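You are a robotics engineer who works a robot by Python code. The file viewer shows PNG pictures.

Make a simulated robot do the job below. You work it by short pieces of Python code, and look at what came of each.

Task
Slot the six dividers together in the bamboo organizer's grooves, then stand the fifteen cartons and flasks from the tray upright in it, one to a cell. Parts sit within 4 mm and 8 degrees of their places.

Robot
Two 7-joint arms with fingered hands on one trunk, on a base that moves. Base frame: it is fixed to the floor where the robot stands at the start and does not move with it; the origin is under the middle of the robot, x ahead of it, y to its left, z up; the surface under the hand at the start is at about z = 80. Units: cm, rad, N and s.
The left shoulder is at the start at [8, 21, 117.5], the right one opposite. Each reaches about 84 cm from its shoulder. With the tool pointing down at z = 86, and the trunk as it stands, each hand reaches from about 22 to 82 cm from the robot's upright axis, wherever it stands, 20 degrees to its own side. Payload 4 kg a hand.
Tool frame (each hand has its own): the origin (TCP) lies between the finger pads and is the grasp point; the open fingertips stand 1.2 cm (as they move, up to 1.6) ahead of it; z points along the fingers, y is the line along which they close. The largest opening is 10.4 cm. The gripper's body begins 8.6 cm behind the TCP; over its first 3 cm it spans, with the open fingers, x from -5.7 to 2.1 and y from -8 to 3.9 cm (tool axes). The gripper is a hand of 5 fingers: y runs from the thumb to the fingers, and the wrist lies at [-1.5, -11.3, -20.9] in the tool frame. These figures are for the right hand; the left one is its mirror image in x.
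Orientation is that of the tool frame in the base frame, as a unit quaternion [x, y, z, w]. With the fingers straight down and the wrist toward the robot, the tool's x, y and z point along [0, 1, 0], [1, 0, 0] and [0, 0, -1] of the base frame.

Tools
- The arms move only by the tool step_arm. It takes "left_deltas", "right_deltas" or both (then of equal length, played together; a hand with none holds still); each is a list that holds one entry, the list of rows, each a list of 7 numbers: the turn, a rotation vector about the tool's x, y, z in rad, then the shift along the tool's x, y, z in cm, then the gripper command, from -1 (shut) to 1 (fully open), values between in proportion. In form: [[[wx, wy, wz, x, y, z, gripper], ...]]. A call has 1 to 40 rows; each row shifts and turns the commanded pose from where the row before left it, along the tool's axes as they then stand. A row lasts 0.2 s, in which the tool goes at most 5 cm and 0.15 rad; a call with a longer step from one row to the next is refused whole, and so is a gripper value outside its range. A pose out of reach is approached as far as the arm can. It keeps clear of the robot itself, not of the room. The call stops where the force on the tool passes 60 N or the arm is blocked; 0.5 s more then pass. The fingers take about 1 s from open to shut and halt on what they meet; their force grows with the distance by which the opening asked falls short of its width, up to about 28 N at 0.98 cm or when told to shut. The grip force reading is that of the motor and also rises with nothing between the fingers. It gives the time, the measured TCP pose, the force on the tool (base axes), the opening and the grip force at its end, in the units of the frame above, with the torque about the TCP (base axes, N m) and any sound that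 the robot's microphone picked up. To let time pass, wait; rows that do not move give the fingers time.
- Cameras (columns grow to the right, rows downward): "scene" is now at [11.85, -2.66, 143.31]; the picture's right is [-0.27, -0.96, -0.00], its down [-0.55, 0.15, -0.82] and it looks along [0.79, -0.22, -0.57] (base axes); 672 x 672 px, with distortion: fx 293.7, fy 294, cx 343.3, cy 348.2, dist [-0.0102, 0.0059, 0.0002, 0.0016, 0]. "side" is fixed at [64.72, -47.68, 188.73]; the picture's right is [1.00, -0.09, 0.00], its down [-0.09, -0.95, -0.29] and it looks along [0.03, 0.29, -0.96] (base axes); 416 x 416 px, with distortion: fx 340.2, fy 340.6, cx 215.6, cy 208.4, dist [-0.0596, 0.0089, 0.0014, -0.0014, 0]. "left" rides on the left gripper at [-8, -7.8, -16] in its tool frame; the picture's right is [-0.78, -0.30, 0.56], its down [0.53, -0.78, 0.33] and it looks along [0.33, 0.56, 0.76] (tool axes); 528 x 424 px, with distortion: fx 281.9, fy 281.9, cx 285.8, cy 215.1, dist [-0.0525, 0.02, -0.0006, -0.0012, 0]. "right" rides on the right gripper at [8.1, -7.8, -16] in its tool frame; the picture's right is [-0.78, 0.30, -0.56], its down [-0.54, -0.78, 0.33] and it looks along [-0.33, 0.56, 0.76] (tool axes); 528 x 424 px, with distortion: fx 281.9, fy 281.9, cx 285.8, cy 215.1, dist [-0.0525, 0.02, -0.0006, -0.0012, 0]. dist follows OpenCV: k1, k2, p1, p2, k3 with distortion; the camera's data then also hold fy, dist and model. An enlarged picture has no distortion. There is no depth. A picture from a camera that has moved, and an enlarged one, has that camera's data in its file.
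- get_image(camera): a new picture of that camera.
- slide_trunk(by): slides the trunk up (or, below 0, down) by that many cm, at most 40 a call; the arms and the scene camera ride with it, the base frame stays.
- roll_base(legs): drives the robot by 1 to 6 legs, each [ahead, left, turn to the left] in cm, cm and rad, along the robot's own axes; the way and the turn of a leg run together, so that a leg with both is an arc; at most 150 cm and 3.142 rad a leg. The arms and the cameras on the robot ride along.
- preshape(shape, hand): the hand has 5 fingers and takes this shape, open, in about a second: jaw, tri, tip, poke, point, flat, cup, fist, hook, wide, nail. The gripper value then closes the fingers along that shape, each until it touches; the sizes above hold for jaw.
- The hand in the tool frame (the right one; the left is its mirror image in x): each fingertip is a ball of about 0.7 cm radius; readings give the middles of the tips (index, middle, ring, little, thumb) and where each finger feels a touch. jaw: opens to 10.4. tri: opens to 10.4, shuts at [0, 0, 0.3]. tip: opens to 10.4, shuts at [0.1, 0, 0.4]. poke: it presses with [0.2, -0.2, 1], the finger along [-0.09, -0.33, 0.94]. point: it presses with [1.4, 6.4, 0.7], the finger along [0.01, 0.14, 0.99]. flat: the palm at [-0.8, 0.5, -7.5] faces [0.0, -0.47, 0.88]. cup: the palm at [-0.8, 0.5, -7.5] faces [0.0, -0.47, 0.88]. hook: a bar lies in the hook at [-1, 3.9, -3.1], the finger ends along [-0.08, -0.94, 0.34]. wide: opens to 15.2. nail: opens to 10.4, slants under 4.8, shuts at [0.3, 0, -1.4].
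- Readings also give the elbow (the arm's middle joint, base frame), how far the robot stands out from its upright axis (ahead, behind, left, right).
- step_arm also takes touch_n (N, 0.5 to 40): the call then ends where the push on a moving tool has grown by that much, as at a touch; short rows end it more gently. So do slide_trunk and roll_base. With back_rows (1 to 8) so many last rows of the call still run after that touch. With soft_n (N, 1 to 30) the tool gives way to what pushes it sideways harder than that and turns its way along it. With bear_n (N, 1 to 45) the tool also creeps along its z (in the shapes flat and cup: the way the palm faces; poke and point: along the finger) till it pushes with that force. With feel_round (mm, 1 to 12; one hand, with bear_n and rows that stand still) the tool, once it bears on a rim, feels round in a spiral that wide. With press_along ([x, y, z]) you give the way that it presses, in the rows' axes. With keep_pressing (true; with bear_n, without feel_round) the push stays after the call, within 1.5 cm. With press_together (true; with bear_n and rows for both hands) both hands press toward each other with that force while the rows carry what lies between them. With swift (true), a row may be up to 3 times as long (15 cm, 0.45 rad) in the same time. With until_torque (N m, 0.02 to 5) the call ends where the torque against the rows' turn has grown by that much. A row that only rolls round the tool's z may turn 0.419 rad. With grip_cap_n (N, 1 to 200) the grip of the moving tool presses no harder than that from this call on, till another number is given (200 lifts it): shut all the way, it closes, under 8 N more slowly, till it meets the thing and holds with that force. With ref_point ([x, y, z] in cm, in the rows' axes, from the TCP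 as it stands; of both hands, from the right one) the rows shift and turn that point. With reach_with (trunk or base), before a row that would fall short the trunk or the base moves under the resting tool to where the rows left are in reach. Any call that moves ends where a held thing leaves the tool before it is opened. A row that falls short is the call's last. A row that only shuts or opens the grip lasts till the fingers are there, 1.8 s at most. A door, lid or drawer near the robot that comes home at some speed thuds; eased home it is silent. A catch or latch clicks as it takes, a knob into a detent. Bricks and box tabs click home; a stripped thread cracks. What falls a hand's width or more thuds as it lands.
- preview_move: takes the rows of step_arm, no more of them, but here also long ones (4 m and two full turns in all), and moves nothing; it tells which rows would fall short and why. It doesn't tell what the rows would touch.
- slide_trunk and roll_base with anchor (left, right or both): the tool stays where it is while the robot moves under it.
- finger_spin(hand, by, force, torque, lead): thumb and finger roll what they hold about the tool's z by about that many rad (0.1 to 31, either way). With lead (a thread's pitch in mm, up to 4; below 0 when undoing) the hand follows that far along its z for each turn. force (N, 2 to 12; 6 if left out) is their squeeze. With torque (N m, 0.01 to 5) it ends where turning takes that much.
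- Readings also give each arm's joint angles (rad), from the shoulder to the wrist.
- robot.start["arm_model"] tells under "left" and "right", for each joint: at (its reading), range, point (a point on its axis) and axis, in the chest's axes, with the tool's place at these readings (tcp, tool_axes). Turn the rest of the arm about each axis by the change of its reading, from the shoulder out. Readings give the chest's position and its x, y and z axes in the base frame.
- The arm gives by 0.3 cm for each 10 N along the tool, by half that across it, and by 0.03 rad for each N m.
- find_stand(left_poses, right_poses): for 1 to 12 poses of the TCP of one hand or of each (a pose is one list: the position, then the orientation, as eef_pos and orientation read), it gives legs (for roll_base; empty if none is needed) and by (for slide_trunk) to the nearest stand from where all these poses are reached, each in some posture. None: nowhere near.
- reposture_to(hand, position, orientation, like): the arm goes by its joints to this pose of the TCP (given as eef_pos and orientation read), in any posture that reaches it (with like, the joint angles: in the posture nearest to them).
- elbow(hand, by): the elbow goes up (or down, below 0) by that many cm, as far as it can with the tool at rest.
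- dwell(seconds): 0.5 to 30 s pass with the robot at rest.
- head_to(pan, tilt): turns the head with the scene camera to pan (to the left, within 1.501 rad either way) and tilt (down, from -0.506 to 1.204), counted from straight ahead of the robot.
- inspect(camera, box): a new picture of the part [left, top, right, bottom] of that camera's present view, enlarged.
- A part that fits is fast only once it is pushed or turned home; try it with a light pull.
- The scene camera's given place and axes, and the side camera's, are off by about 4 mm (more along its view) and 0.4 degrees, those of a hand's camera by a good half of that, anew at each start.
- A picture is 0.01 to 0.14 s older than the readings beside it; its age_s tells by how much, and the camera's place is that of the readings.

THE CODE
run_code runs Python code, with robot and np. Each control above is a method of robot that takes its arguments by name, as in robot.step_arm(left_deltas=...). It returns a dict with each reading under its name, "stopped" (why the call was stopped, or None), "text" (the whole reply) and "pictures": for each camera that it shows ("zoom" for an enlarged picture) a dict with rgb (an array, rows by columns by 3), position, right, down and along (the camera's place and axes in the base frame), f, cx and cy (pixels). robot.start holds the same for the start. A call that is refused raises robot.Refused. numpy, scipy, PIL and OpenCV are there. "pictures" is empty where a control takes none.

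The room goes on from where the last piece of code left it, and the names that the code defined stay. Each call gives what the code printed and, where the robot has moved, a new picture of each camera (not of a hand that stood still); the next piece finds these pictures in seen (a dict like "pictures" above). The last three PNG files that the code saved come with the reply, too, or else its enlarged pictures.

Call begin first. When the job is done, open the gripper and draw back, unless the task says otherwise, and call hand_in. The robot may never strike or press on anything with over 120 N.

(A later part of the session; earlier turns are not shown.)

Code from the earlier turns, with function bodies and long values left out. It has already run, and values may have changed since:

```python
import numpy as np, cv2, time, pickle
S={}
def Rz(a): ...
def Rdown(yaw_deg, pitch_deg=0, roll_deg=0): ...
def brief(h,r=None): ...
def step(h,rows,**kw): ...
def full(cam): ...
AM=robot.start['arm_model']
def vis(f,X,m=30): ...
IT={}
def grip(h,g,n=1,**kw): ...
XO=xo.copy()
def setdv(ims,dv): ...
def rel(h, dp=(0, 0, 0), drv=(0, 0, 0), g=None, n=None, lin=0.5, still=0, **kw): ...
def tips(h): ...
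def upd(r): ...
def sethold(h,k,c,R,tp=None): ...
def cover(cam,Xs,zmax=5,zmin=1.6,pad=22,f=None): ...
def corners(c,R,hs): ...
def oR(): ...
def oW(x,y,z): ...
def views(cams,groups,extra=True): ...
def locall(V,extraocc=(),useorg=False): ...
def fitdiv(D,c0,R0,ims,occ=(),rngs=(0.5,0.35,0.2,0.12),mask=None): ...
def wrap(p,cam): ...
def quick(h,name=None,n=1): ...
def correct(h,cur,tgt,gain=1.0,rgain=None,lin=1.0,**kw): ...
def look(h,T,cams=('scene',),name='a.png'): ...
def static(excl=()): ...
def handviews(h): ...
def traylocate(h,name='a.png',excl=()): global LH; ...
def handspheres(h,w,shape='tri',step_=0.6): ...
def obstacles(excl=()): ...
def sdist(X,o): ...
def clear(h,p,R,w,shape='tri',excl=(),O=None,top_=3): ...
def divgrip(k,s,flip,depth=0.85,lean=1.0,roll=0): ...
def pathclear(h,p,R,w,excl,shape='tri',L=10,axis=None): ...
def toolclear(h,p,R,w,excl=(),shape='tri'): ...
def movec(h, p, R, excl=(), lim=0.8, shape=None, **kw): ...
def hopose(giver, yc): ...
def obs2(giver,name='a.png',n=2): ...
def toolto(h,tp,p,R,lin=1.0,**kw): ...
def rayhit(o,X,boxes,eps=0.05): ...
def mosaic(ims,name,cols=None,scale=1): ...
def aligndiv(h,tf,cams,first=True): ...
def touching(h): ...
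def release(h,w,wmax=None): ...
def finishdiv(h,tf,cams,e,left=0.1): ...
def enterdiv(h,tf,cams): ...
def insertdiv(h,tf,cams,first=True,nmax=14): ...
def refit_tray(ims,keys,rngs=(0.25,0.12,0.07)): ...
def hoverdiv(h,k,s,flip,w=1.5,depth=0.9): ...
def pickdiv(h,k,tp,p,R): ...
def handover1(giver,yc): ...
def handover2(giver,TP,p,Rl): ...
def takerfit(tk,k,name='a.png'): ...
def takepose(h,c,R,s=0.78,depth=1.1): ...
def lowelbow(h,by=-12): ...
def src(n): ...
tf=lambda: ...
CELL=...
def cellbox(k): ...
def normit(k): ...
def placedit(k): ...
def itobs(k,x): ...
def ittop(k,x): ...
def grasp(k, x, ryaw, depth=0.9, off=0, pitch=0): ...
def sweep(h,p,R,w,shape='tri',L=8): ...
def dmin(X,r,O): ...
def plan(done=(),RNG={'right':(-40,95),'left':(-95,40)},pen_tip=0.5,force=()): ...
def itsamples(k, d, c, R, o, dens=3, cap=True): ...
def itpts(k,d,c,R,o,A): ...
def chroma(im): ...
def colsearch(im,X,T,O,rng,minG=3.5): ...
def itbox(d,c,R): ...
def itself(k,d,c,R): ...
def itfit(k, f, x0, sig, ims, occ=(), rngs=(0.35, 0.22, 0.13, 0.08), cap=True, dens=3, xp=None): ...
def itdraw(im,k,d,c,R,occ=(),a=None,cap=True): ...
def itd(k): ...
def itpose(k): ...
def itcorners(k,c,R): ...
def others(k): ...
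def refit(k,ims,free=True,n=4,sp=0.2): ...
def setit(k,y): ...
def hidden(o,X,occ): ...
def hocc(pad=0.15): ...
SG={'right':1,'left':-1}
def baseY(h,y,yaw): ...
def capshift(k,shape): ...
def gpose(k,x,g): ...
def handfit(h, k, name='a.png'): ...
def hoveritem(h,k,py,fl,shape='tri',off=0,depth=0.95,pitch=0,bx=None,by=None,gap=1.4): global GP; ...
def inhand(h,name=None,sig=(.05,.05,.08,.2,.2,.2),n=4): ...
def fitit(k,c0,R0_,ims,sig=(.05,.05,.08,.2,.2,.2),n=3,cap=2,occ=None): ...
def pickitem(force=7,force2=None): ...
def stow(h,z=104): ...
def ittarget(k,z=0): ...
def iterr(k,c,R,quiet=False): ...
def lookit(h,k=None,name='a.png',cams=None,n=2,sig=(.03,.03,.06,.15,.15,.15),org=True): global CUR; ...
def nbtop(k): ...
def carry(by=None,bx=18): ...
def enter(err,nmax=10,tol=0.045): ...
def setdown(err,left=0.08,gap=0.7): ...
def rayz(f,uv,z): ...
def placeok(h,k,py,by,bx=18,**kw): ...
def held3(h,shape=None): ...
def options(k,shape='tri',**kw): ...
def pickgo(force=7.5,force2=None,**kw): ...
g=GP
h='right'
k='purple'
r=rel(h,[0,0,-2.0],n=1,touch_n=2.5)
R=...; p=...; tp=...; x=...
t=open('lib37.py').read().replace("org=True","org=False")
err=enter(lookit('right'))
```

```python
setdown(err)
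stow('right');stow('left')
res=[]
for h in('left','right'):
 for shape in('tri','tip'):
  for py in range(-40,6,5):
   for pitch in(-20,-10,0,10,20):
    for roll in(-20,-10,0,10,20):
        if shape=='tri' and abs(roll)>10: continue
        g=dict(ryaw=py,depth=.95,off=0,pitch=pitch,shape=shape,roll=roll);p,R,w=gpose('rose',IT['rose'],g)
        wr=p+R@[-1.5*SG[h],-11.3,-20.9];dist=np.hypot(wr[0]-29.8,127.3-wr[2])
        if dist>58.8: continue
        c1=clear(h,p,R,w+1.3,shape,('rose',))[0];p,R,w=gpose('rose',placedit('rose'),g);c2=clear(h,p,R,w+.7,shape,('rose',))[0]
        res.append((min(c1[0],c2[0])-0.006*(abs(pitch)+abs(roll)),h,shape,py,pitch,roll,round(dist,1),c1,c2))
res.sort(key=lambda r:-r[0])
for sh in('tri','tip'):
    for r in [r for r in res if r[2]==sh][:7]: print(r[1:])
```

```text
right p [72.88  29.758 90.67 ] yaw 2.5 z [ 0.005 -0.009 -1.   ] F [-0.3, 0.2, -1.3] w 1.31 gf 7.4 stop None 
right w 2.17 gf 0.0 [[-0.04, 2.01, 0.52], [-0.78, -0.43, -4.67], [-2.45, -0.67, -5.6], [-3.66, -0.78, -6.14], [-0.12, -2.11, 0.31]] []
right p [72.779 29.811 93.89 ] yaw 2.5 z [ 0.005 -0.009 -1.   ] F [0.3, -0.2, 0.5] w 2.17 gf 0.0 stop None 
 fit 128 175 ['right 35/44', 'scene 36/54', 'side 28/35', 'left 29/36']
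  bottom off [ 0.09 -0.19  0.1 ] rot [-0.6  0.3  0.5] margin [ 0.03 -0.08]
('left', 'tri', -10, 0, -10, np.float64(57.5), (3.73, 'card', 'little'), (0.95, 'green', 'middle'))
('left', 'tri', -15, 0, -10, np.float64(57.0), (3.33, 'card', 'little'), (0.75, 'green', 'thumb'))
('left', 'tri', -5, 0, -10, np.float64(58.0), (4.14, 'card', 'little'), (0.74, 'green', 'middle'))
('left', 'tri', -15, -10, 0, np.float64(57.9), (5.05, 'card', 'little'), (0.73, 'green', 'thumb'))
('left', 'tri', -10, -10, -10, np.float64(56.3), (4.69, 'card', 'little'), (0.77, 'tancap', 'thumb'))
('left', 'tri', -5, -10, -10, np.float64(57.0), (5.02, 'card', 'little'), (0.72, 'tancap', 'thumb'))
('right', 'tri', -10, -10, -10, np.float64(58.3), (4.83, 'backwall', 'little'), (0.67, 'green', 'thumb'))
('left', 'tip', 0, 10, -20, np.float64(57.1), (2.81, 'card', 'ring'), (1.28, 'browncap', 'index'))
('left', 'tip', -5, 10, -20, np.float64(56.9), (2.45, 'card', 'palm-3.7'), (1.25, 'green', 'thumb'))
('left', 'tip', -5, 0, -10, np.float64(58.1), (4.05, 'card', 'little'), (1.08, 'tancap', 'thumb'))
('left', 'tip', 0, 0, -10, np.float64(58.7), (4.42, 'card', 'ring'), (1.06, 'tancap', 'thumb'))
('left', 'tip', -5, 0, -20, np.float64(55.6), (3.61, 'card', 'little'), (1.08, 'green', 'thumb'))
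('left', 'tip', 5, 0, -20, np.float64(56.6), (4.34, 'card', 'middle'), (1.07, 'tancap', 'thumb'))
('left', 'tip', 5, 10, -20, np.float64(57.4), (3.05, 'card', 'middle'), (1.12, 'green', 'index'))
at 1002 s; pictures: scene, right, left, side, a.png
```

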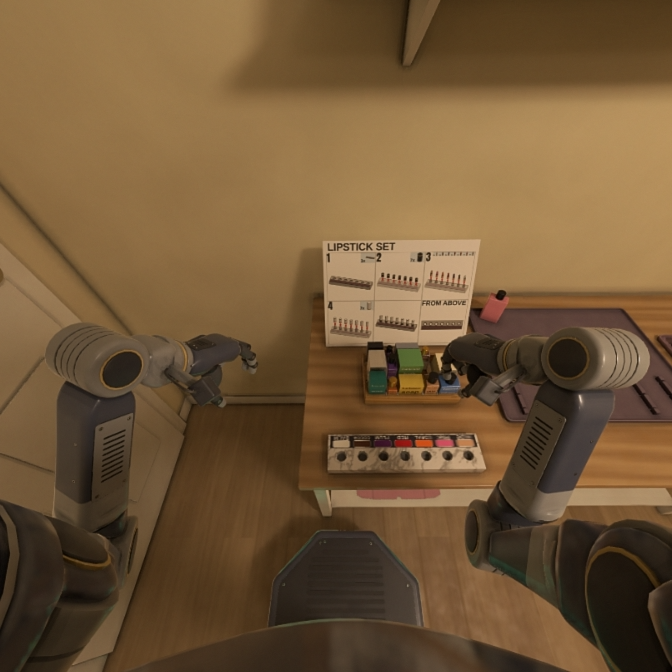

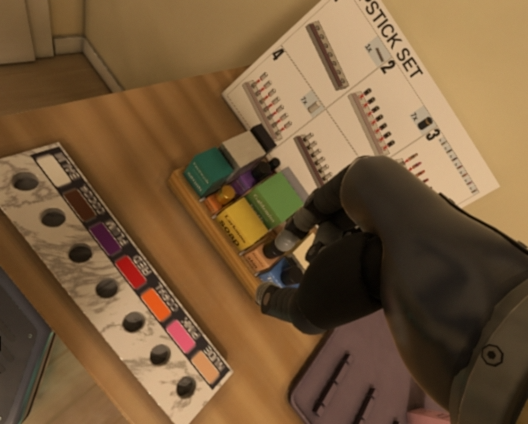

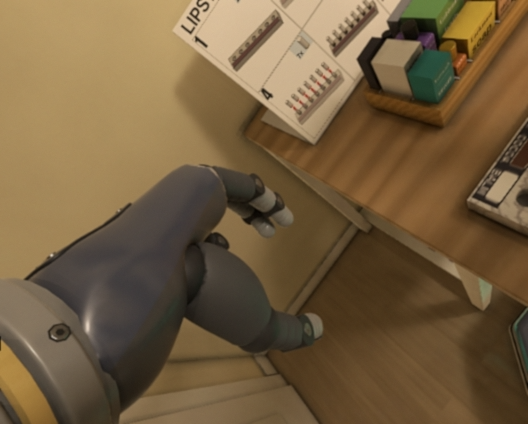

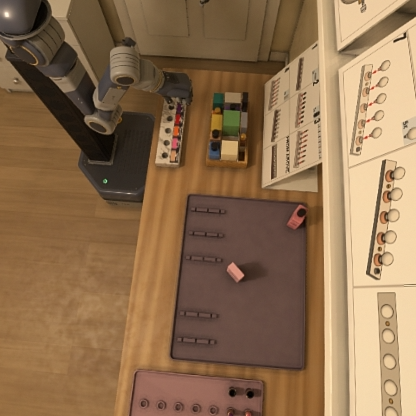

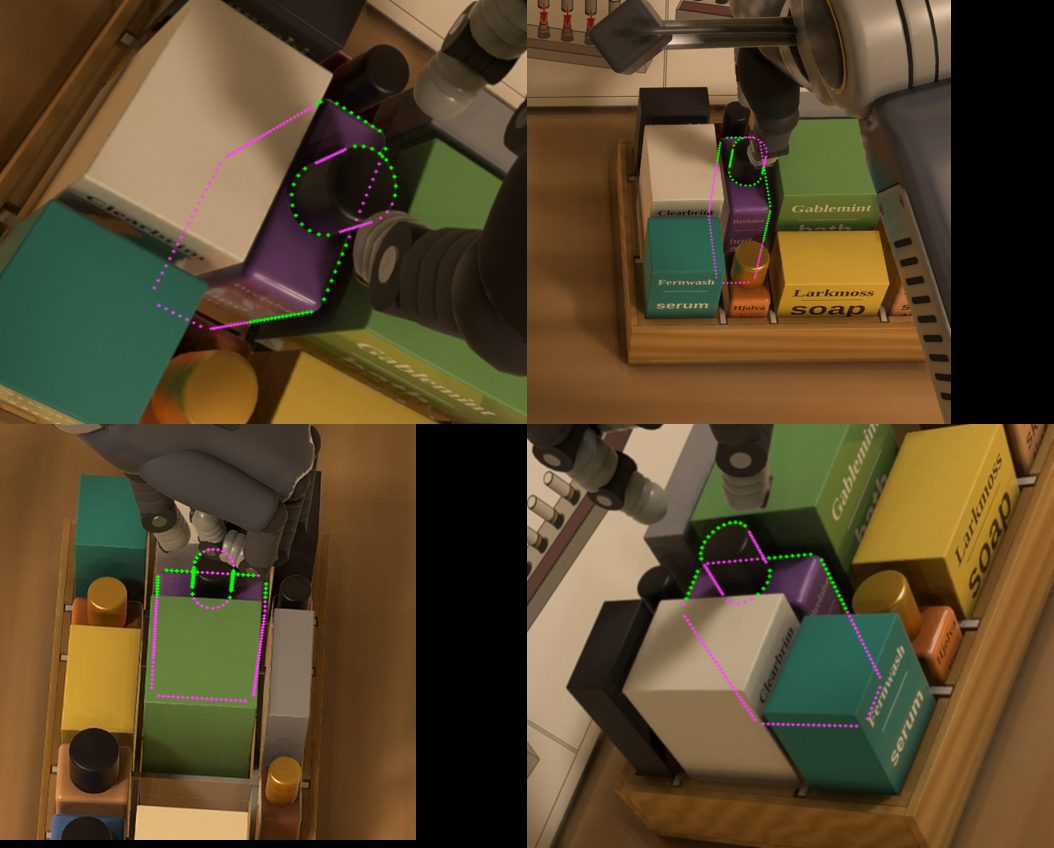

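```python
print(np.round(AM['left']['range'],2).tolist())
placeok('left','rose',-10,8,roll=-10)
hoveritem('left','rose',-10,0,depth=1.0,roll=-10,bx=21.8,by=-39)
```

```text
[[-1.87, 1.87], [-1.15, 2.16], [-2.57, 2.57], [0.03, 2.57], [-2.86, 2.86], [-2.01, 2.01], [-3.0, 3.0]]
rose left place: every row is in reach
pick yaw 54 clear [(3.72, 'card', 'little'), (5.72, 'backwall', 'index')] place [(0.94, 'green', 'thumb'), (1.01, 'tancap', 'thumb')]
base [ 21.709 -37.947  -0.   ] None
left w 3.6 gf 0.0 [[-0.78, 2.43, 0.39], [0.86, 2.55, 0.38], [2.51, -0.68, -5.6], [3.69, -0.82, -6.19], [-0.02, -2.6, 0.3]] []
 seen off by [ 0.13 -0.03  0.07 -0.3 ] 110 114 sd [0.01 0.03 0.06 0.33]
 to go [ 0.061 -0.185 -2.834] [-0.137  0.073 -0.29 ] q [ 0.29  1.11 -0.7   0.57  0.11 -1.11  1.18]
at 1010 s; pictures: scene, right, left, side, a.png
```

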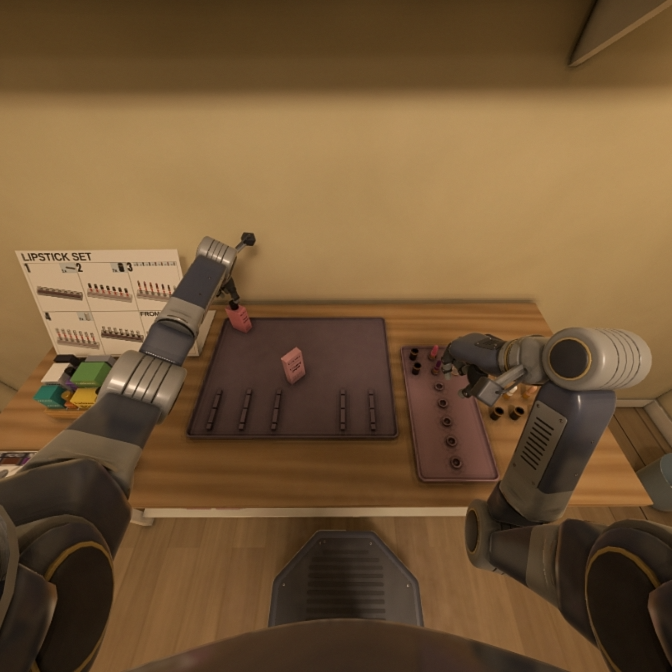

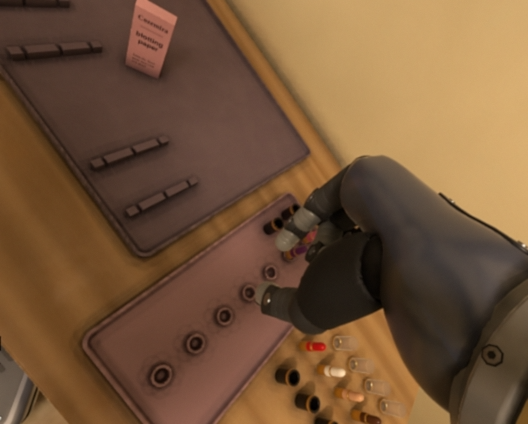

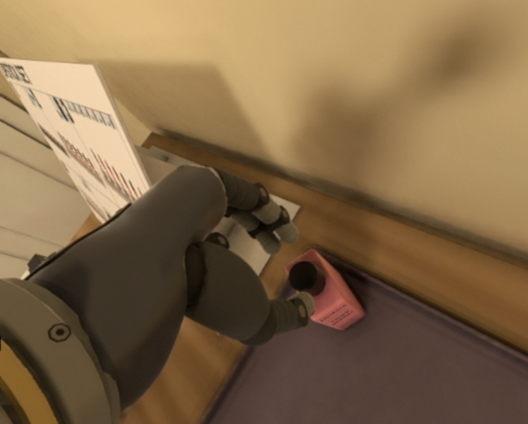

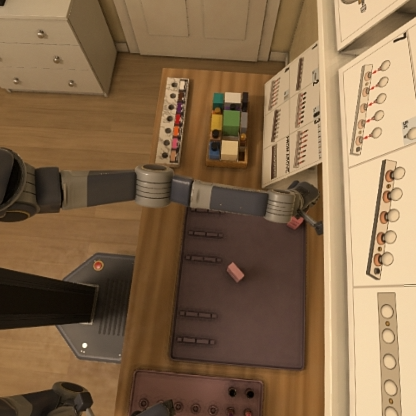

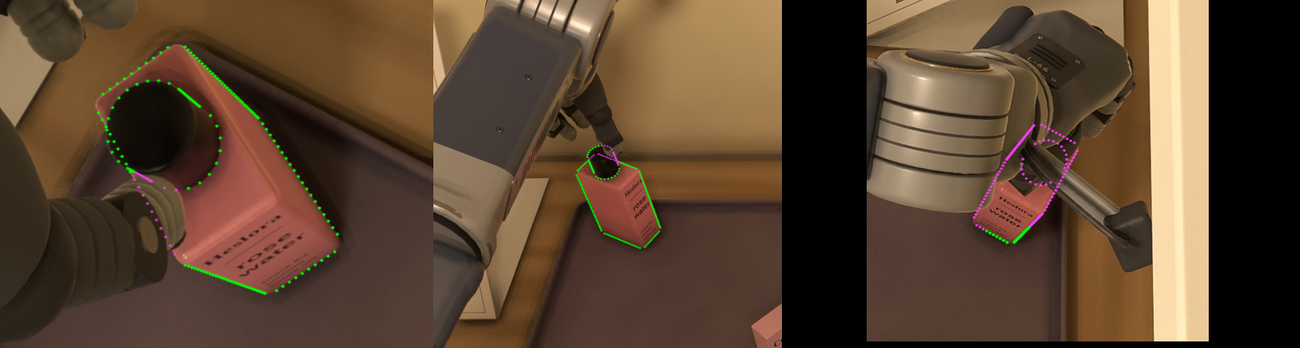

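```python
err=pickgo(7.8,by=9)
```

```text
left p [95.749 -5.324 91.03 ] yaw 53.1 z [ 0.136 -0.106 -0.985] F [0.5, 0.1, 0.3] w 3.6 gf 0.1 stop None 
left w 1.7 gf 8.6 [[-0.96, 1.3, 0.36], [0.91, 1.35, 0.4], [2.51, -0.69, -6.29], [3.6, -0.74, -6.85], [-0.16, -1.82, 0.28]] [('left_touch', [[-0.62, 0.95, 0.36], [0.69, 1.06, 0.4], None, None, [0.0, -1.32, 0.3]])]
left p [95.742 -5.285 93.43 ] yaw 53.1 z [ 0.136 -0.106 -0.985] F [-0.7, 0.0, -1.3] w 1.66 gf 7.8 stop None 
left w 1.66 gf 7.8 [[-0.81, 1.35, 0.39], [0.91, 1.35, 0.4], [2.42, -0.49, -6.51], [3.71, -0.61, -7.0], [-0.16, -1.82, 0.28]] [('left_touch', [[-0.59, 0.86, 0.4], [0.57, 0.89, 0.46], None, None, [0.04, -1.16, 0.2]])]
 in hand [ 1.71 -0.34 10.16] slip [-0.01 -0.44  0.07] [ 0.9  0.2 -1.9] 95 98 gf 7.8
base [18.204  9.231 -0.01 ] None
left w 1.66 gf 7.5 [[-0.84, 1.35, 0.39], [0.91, 1.35, 0.4], [2.46, -0.43, -6.64], [3.62, -0.58, -7.05], [-0.03, -1.82, 0.24]] [('left_touch', [[-0.64, 0.84, 0.37], [0.54, 1.03, 0.49], None, None, [0.06, -1.17, 0.24]])]
 in hand [ 1.44 -0.32 10.26] slip [-0.27  0.02  0.1 ] [ 0.3 -1.9  1.4] 88 91 gf 7.5
q [ 0.55  0.75 -0.88  1.74  0.52 -1.48  0.45]
 slip [ 0.1  -0.    0.09] [0.4 0.3 0.4] 227 278 ['left 88/92', 'scene 91/95', 'side 48/61'] sd [0.1 0.2 0.2]
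  bottom off [ 0.11 -0.   11.04] rot [ 0.2  0.1 -0.4] margin [0.01 0.1 ]
 slip [-0.38  0.12  0.14] [-0.8 -2.  -1.1] 241 291 ['left 81/87', 'scene 84/87', 'side 56/74', 'right 20/43'] sd [0.1 0.2 0.2]
  bottom off [-0.09 -0.36  6.9 ] rot [-1.9 -0.   1.3] margin [ 0.01 -0.29]
 slip [-0.05 -0.02 -0.  ] [ 0.4 -0.4  1. ] 223 258 ['left 76/77', 'scene 71/72', 'side 44/52', 'right 32/43'] sd [0.1 0.2 0.2]
  bottom off [-0.12  0.02  4.13] rot [-0.3  0.4 -0.8] margin [-0.02  0.07]
 slip [-0.15 -0.04  0.03] [ 0.2 -0.8  0.2] 182 216 ['left 57/58', 'scene 46/49', 'side 42/59', 'right 37/45'] sd [0.2 0.3 0.3]
  bottom off [-0.11 -0.24  4.04] rot [-1.1  0.4 -0.6] margin [ 0.01 -0.14]
 slip [ 0.05  0.05 -0.  ] [-0.3  0.2  0. ] 206 247 ['left 75/78', 'scene 64/64', 'side 36/58', 'right 31/45'] sd [0.1 0.3 0.3]
  bottom off [0.1  0.06 3.94] rot [ 0.4 -0.5 -0.1] margin [0.03 0.06]
 slip [ 0.05 -0.01 -0.  ] [0.1 0.3 0.1] 206 251 ['left 74/76', 'scene 69/69', 'side 31/58', 'right 32/46'] sd [0.1 0.3 0.3]
  bottom off [0.01 0.03 4.03] rot [0.1 0.2 0.4] margin [0.11 0.07]
 slip [ 0.05 -0.14 -0.07] [ 0.7  0.6 -0.5] 187 221 ['left 65/67', 'scene 55/55', 'side 41/49', 'right 26/41'] sd [0.1 0.3 0.3]
  bottom off [-0.19  0.12  2.87] rot [1.  0.8 0.1] margin [-0.07  0.  ]
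at 1031 s; pictures: scene, right, left, side, a.png
```

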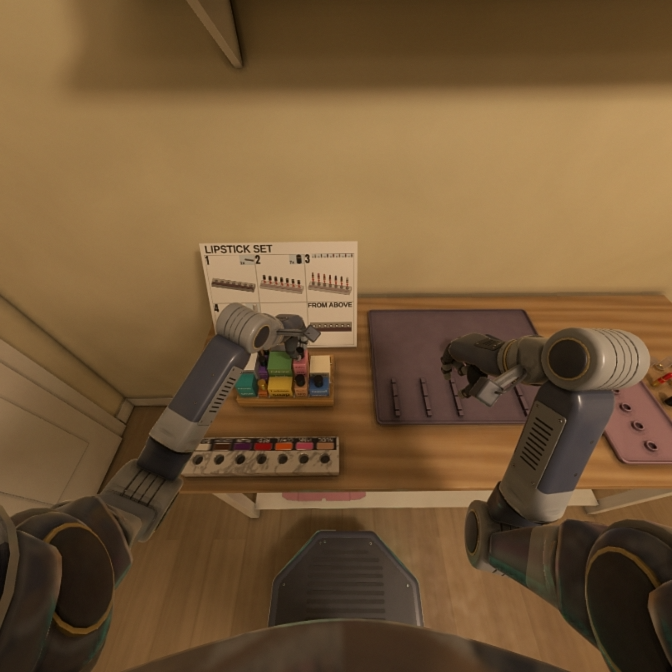

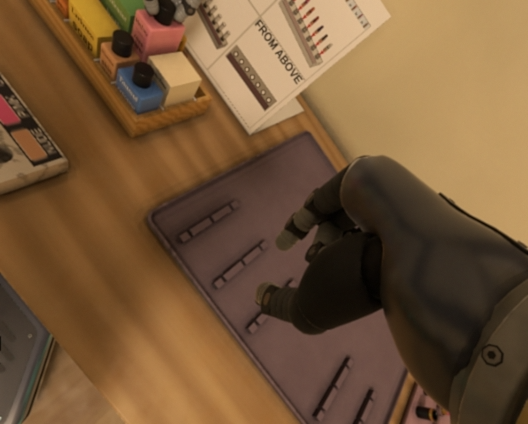

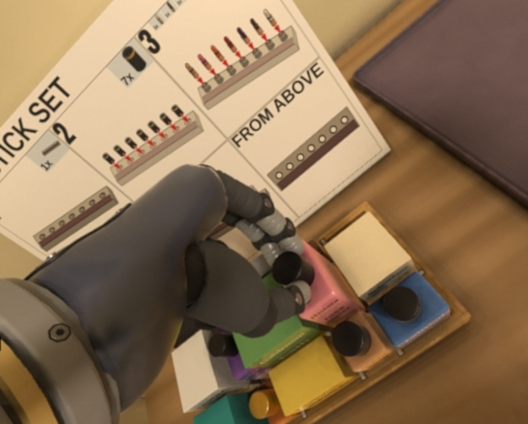

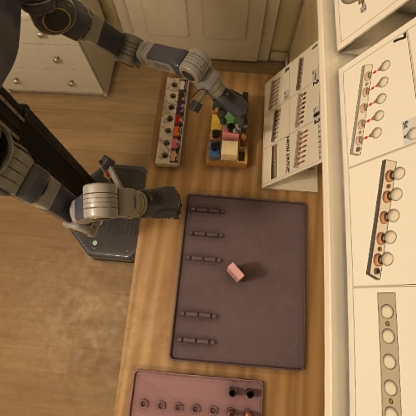

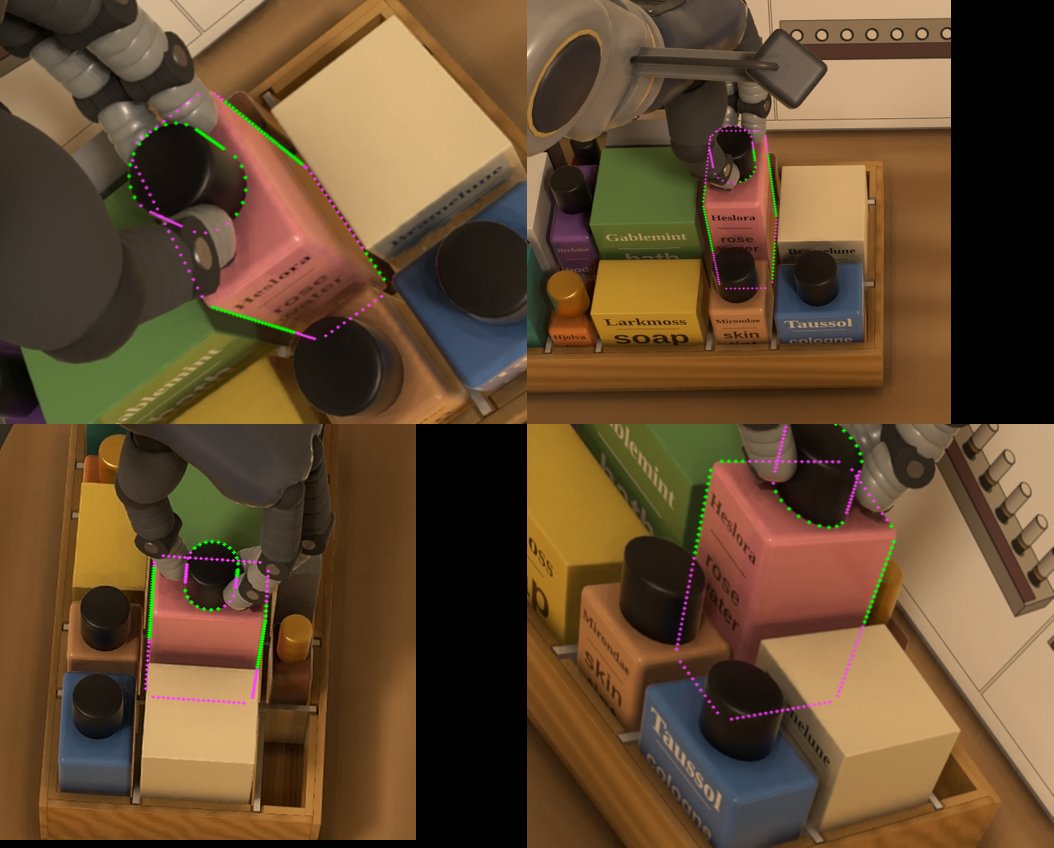

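```python
setdown(err)
stow('left')
options('pink');options('pink',off=-0.6);options('pink',off=0.6)
```

```text
left p [72.834 20.113 91.36 ] yaw -9.5 z [ 0.016 -0.106 -0.994] F [0.4, -0.3, -0.7] w 1.68 gf 7.7 stop None 
left w 2.92 gf 0.0 [[-0.89, 2.18, 0.4], [0.91, 2.09, 0.45], [2.51, -0.72, -5.55], [3.66, -0.83, -6.24], [0.02, -2.35, 0.23]] []
left p [72.806 20.159 94.41 ] yaw -9.5 z [ 0.016 -0.109 -0.994] F [-0.1, 0.3, 0.1] w 2.92 gf 0.1 stop None 
 fit 180 238 ['left 61/64', 'scene 51/61', 'side 38/68', 'right 30/41']
  bottom off [0.08 0.12 0.1 ] rot [-0.  -0.4  0.4] margin [ 0.04 -0.01]
pink left -90 0 pick yaw -45 (8.78, 'table', 'index') (0.78, 'browncap', 'thumb')
pink right 0 0 pick yaw 45 (8.78, 'table', 'index') (0.91, 'cream', 'thumb')
pink right 90 180 pick yaw -45 (8.78, 'table', 'index') (0.29, 'rose', 'index')
pink left -90 0 pick yaw -45 (8.78, 'table', 'index') (0.52, 'rose', 'thumb')
pink right 0 0 pick yaw 45 (8.78, 'table', 'index') (0.91, 'cream', 'thumb')
pink right 90 180 pick yaw -45 (8.78, 'table', 'index') (0.75, 'rose', 'index')
pink left -90 0 pick yaw -45 (8.78, 'table', 'index') (0.82, 'browncap', 'thumb')
pink right 0 0 pick yaw 45 (8.78, 'table', 'index') (0.91, 'cream', 'thumb')
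pink right 90 180 pick yaw -45 (8.78, 'table', 'index') (0.07, 'rose', 'index')
at 1039 s; pictures: scene, left, side, a.png
```

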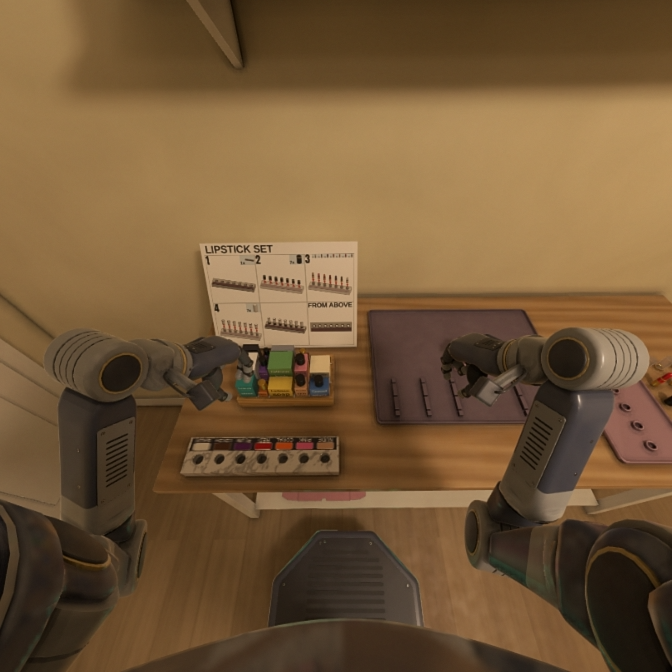

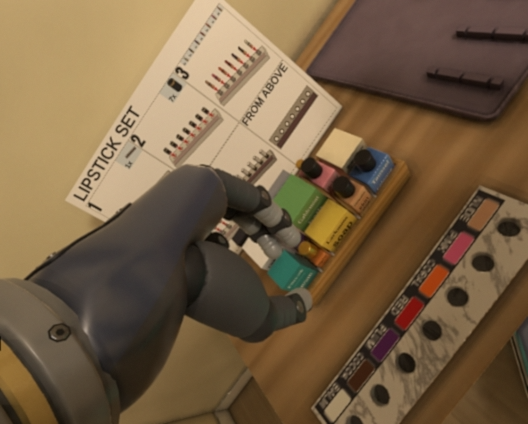

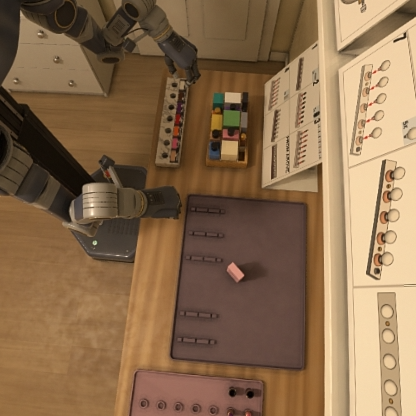

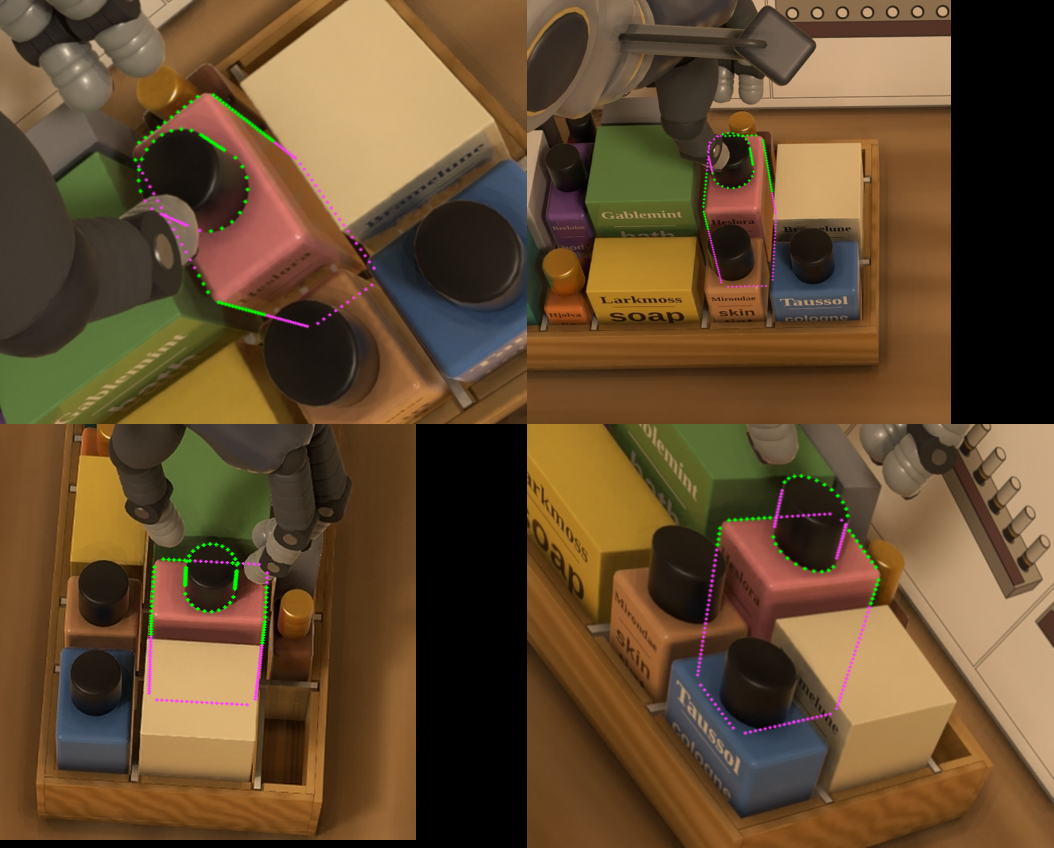

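```python
hoveritem('right','pink',0,0,depth=0.9)
```

```text
pick yaw 45 clear [(8.83, 'table', 'index'), (21.94, 'backwall', 'little')] place [(0.96, 'cream', 'thumb'), (2.4, 'rose', 'thumb')]
base [ 18.351 -18.383   0.007] None
right w 3.37 gf 0.1 [[0.95, 2.33, 0.4], [-0.89, 2.26, 0.41], [-2.45, -0.67, -5.6], [-3.64, -0.8, -6.18], [-0.02, -2.47, 0.33]] []
 seen off by [-0.02  0.02  0.03  0.1 ] 121 128 sd [0.03 0.01 0.06 0.27]
 to go [-0.041 -0.037 -3.024] [0.107 0.285 0.125] q [-0.02  0.65 -0.2   1.28  0.46 -1.36 -0.54]
at 1046 s; pictures: scene, right, left, side, a.png
```

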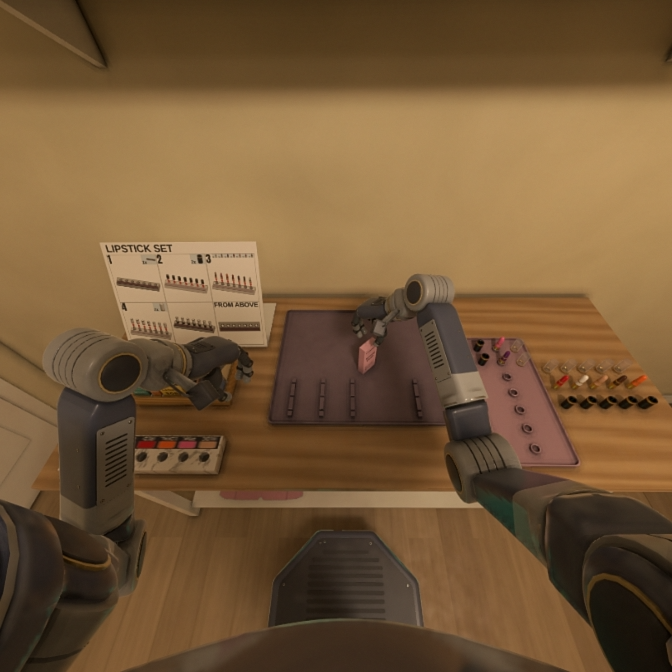

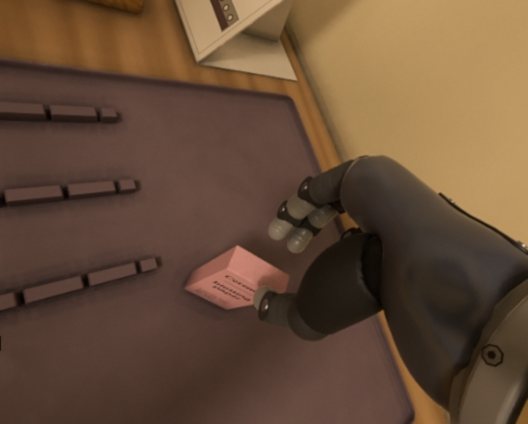

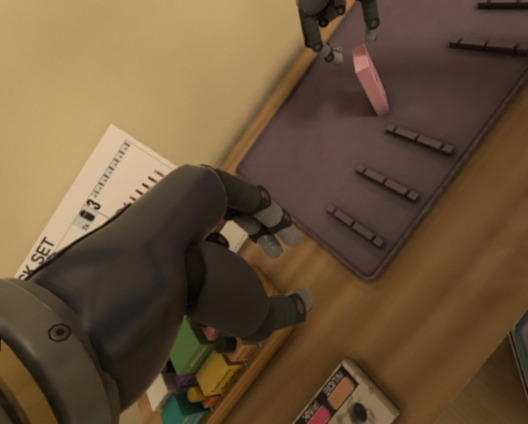

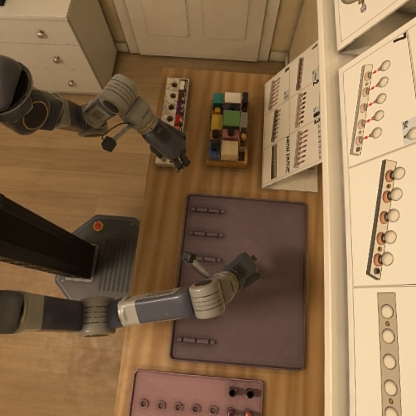

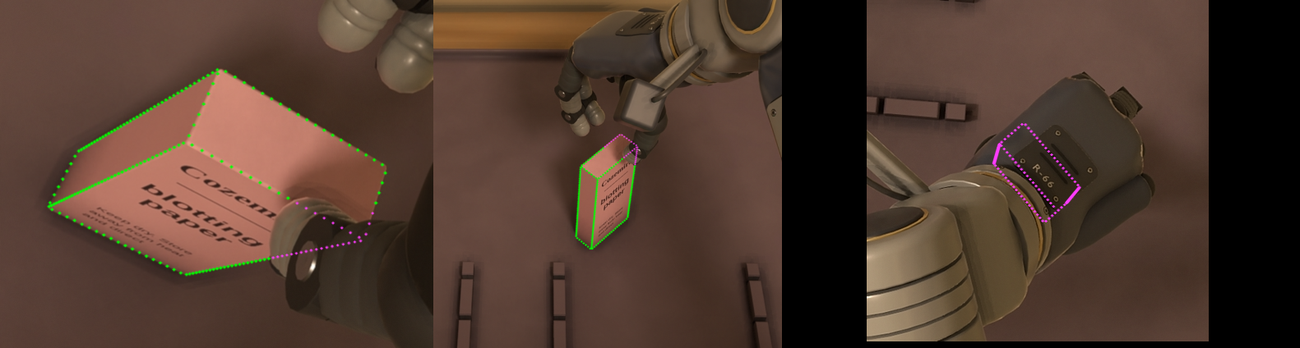

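```python
err=pickgo(7.6,by=28)
```

```text
right p [ 77.339 -24.208  90.6  ] yaw 45.1 z [ 0.002  0.008 -1.   ] F [0.2, 0.6, -0.5] w 3.37 gf 0.1 stop None 
right w 1.57 gf 7.7 [[0.86, 1.36, 0.44], [-0.87, 1.31, 0.41], [-2.51, -0.7, -6.27], [-3.67, -0.63, -6.91], [0.07, -1.75, 0.28]] [('right_touch', [[0.77, 0.89, 0.41], [-0.82, 0.83, 0.42], None, None, [-0.06, -1.06, 0.31]])]
right p [ 77.167 -24.33   93.29 ] yaw 45.1 z [ 0.002  0.008 -1.   ] F [0.1, 0.5, -1.2] w 1.57 gf 7.5 stop None 
right w 1.57 gf 7.5 [[0.86, 1.36, 0.44], [-0.87, 1.31, 0.41], [-2.58, -0.54, -6.54], [-3.71, -0.54, -7.08], [0.07, -1.75, 0.28]] [('right_touch', [[0.8, 0.83, 0.39], [-0.82, 0.79, 0.39], None, None, [-0.05, -1.17, 0.34]])]
 in hand [-0.08 -0.14 10.05] slip [-0.08 -0.14  0.1 ] [ 0.3 -0.3  0.5] 108 115 gf 7.5
base [17.923 27.52   0.002] None
right w 1.57 gf 8.1 [[0.86, 1.36, 0.44], [-0.87, 1.31, 0.41], [-2.58, -0.54, -6.54], [-3.71, -0.54, -7.08], [0.07, -1.75, 0.28]] [('right_touch', [[0.83, 0.87, 0.43], [-0.81, 0.79, 0.43], None, None, [0.02, -1.07, 0.34]])]
 in hand [-0.07 -0.18  9.95] slip [ 0.01 -0.03 -0.1 ] [-0.1 -0.1 -0.7] 108 115 gf 8.1
q [-0.05  0.7  -0.18  1.56 -0.02 -1.61  0.21]
 slip [ 0.01 -0.02  0.04] [ 0.3  0.  -0.4] 295 309 ['right 111/114', 'scene 125/134', 'side 59/61'] sd [0.1 0.1 0.2]
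  bottom off [-0.06 -0.21 11.93] rot [-0.3  0.2  0.5] margin [ 0.07 -0.1 ]
 slip [-0.01  0.    0.03] [ 0.1 -0.  -0.1] 294 310 ['right 108/115', 'scene 126/134', 'side 60/61'] sd [0.1 0.1 0.2]
  bottom off [-0.02  0.02 11.52] rot [0.2 0.4 0.1] margin [0.12 0.1 ]
 slip [-0.01  0.02 -0.  ] [-0.1 -0.  -0. ] 287 306 ['right 110/113', 'scene 124/131', 'side 53/60'] sd [0.1 0.1 0.2]
  bottom off [-0.   -0.02  7.55] rot [ 0.1 -0.4 -0.2] margin [0.14 0.1 ]
 slip [-0.02  0.03  0.04] [-0.2 -0.1  0.2] 269 299 ['right 83/86', 'scene 80/87', 'side 48/59', 'left 58/62'] sd [0.1 0.2 0.2]
  bottom off [-0.03 -0.12  4.1 ] rot [-0.   0.2 -0.4] margin [0.1 0. ]
 slip [0.01 0.01 0.02] [-0.   0.1  0.1] 263 302 ['right 79/84', 'scene 78/90', 'side 46/58', 'left 60/64'] sd [0.1 0.2 0.2]
  bottom off [0.07 0.04 3.99] rot [ 0.  -0.2  0. ] margin [0.08 0.08]
 slip [-0.01  0.   -0.02] [-0.  -0.1 -0.1] 231 260 ['right 67/70', 'scene 66/76', 'side 42/47', 'left 56/61'] sd [0.2 0.2 0.2]
  bottom off [0.12 0.06 2.81] rot [-0.  -0.3  0.1] margin [0.02 0.07]
at 1065 s; pictures: scene, right, left, side, a.png
```

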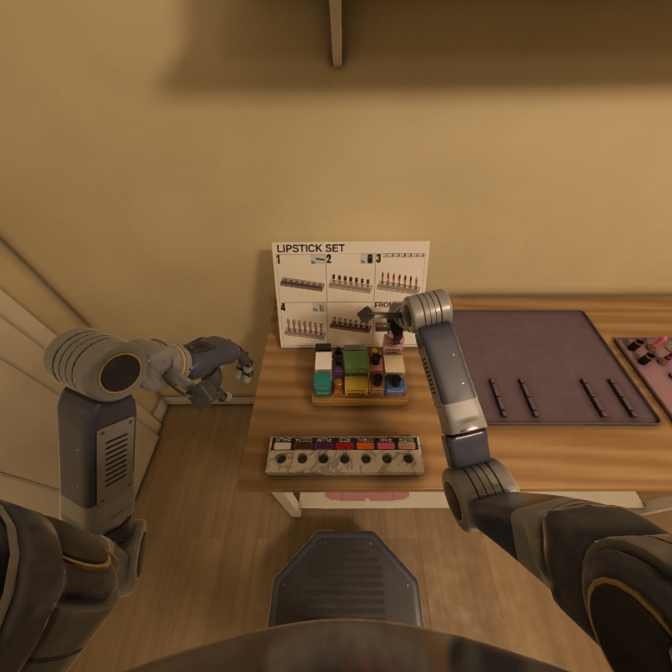

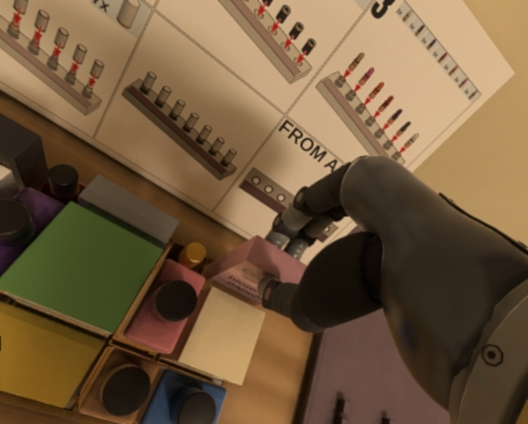

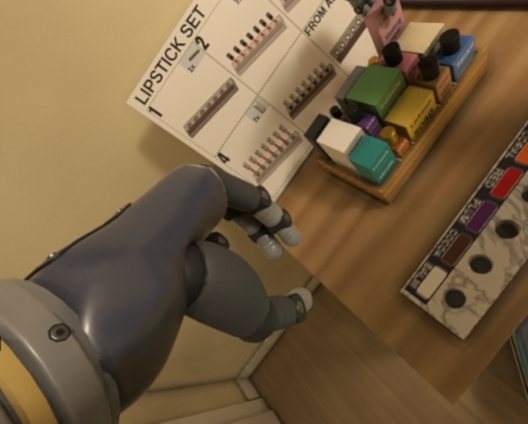

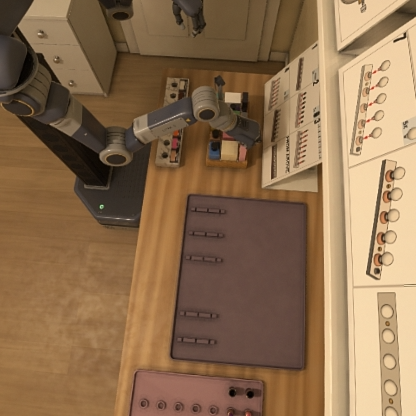

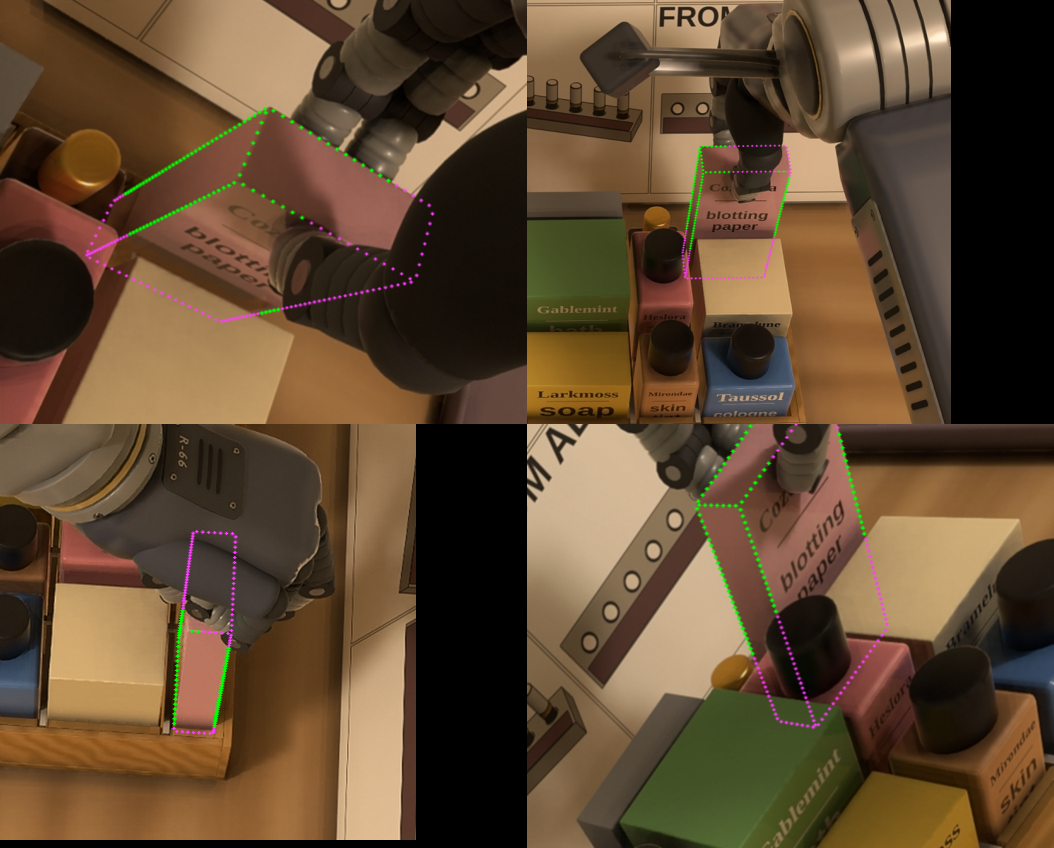

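```python
setdown(err)
stow('right')
movec('right',[56,2,105],Rdown(30),quiet=True);movec('left',[56,48,105],Rdown(-30),quiet=True)
grip('right',1,3);grip('left',1,3)
upd(robot.dwell(seconds=2))
Xs=corners(oW(0,0,86),oR(),np.array([7,12.5,6]))
V=views(('scene','side','left','right'),[Xs[Xs[:,1]>24],Xs[Xs[:,1]<24]])
locall(V)
occ0=hocc()
ALL=[cover(cm,Xs,pad=4,zmax=6) for cm in V]
for im,cm in zip(ALL,V):
    if 'dv' in V[cm][0]: setdv([im],V[cm][0]['dv'])
GP['fl']=0
for k in CELL:
    c,R=itpose(k);ims=[]
    for cm in V:
        f=full(cm)
        if not vis(f,c+[0,0,6],8): continue
        im=cover(cm,itcorners(k,c,R),f=f,pad=6,zmax=7)
        if 'dv' in V[cm][0]: setdv([im],V[cm][0]['dv'])
        ims.append(im)
    c,R,inf,occ=fitit(k,c,R,ims,(.02,.02,.04,.15,.15,.15),3);e,rv,m=iterr(k,c,R,quiet=True)
    print('%-7s'%k,'off',e.round(2),'rot',rv.round(1),inf['inl'],inf['n'])
mosaic(ALL,'a.png')
```

```text
right p [77.147 15.695 90.9  ] yaw 0.0 z [ 0.002  0.006 -1.   ] F [-1.4, 0.3, -0.5] w 1.57 gf 8.3 stop None 
right w 2.68 gf 0.1 [[0.92, 1.93, 0.44], [-0.81, 2.01, 0.42], [-2.46, -0.45, -5.75], [-3.68, -0.81, -6.23], [-0.07, -2.14, 0.33]] []
right p [77.126 15.752 94.05 ] yaw 0.0 z [ 0.001  0.007 -1.   ] F [1.3, 0.3, -0.8] w 2.68 gf 0.0 stop None 
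 fit 178 218 ['right 48/55', 'scene 53/63', 'side 36/36', 'left 41/48']
  bottom off [-0.14  0.1   0.06] rot [ 0.3  0.4 -0.1] margin [0.01 0.03]
black   off [ 0.22  0.   -0.01] rot [-0.6 -1.7 -0.9] 182 238
red     off [-0.03  0.05  0.05] rot [ 0.4  0.2 -0.1] 82 111
grey    off [-0.    0.05 -0.04] rot [-0.4  0.1  0.1] 154 186
brown   off [ 0.03 -0.01  0.12] rot [-0.4 -0.5 -0.7] 61 92
pink    off [-0.07  0.03  0.05] rot [-0.  -0.1 -0.1] 237 295
white   off [-0.01 -0.06  0.07] rot [ 0.3 -0.2  0.4] 243 286
purple  off [ 0.25 -0.13  0.06] rot [-0.4 -0.5  1.8] 180 240
green   off [-0.    0.08  0.03] rot [ 0.1 -0.5  0.4] 287 351
rose    off [0.07 0.08 0.07] rot [-0.2 -0.1  0.6] 202 235
cream   off [-0.04 -0.06  0.05] rot [ 0.1 -0.4 -0. ] 257 296
teal    off [0.05 0.06 0.01] rot [-0.1 -0.  -0.8] 270 316
orange  off [ 0.06 -0.04  0.13] rot [-0.1 -0.4  0.4] 143 183
yellow  off [0.12 0.06 0.01] rot [ 0.1 -0.6 -0. ] 229 290
tan     off [ 0.06 -0.08  0.05] rot [-0.3 -0.2  0.4] 199 240
blue    off [0.01 0.04 0.07] rot [-0.2 -0.3  0.2] 230 283
at 1118 s; pictures: scene, right, left, side, a.png
```

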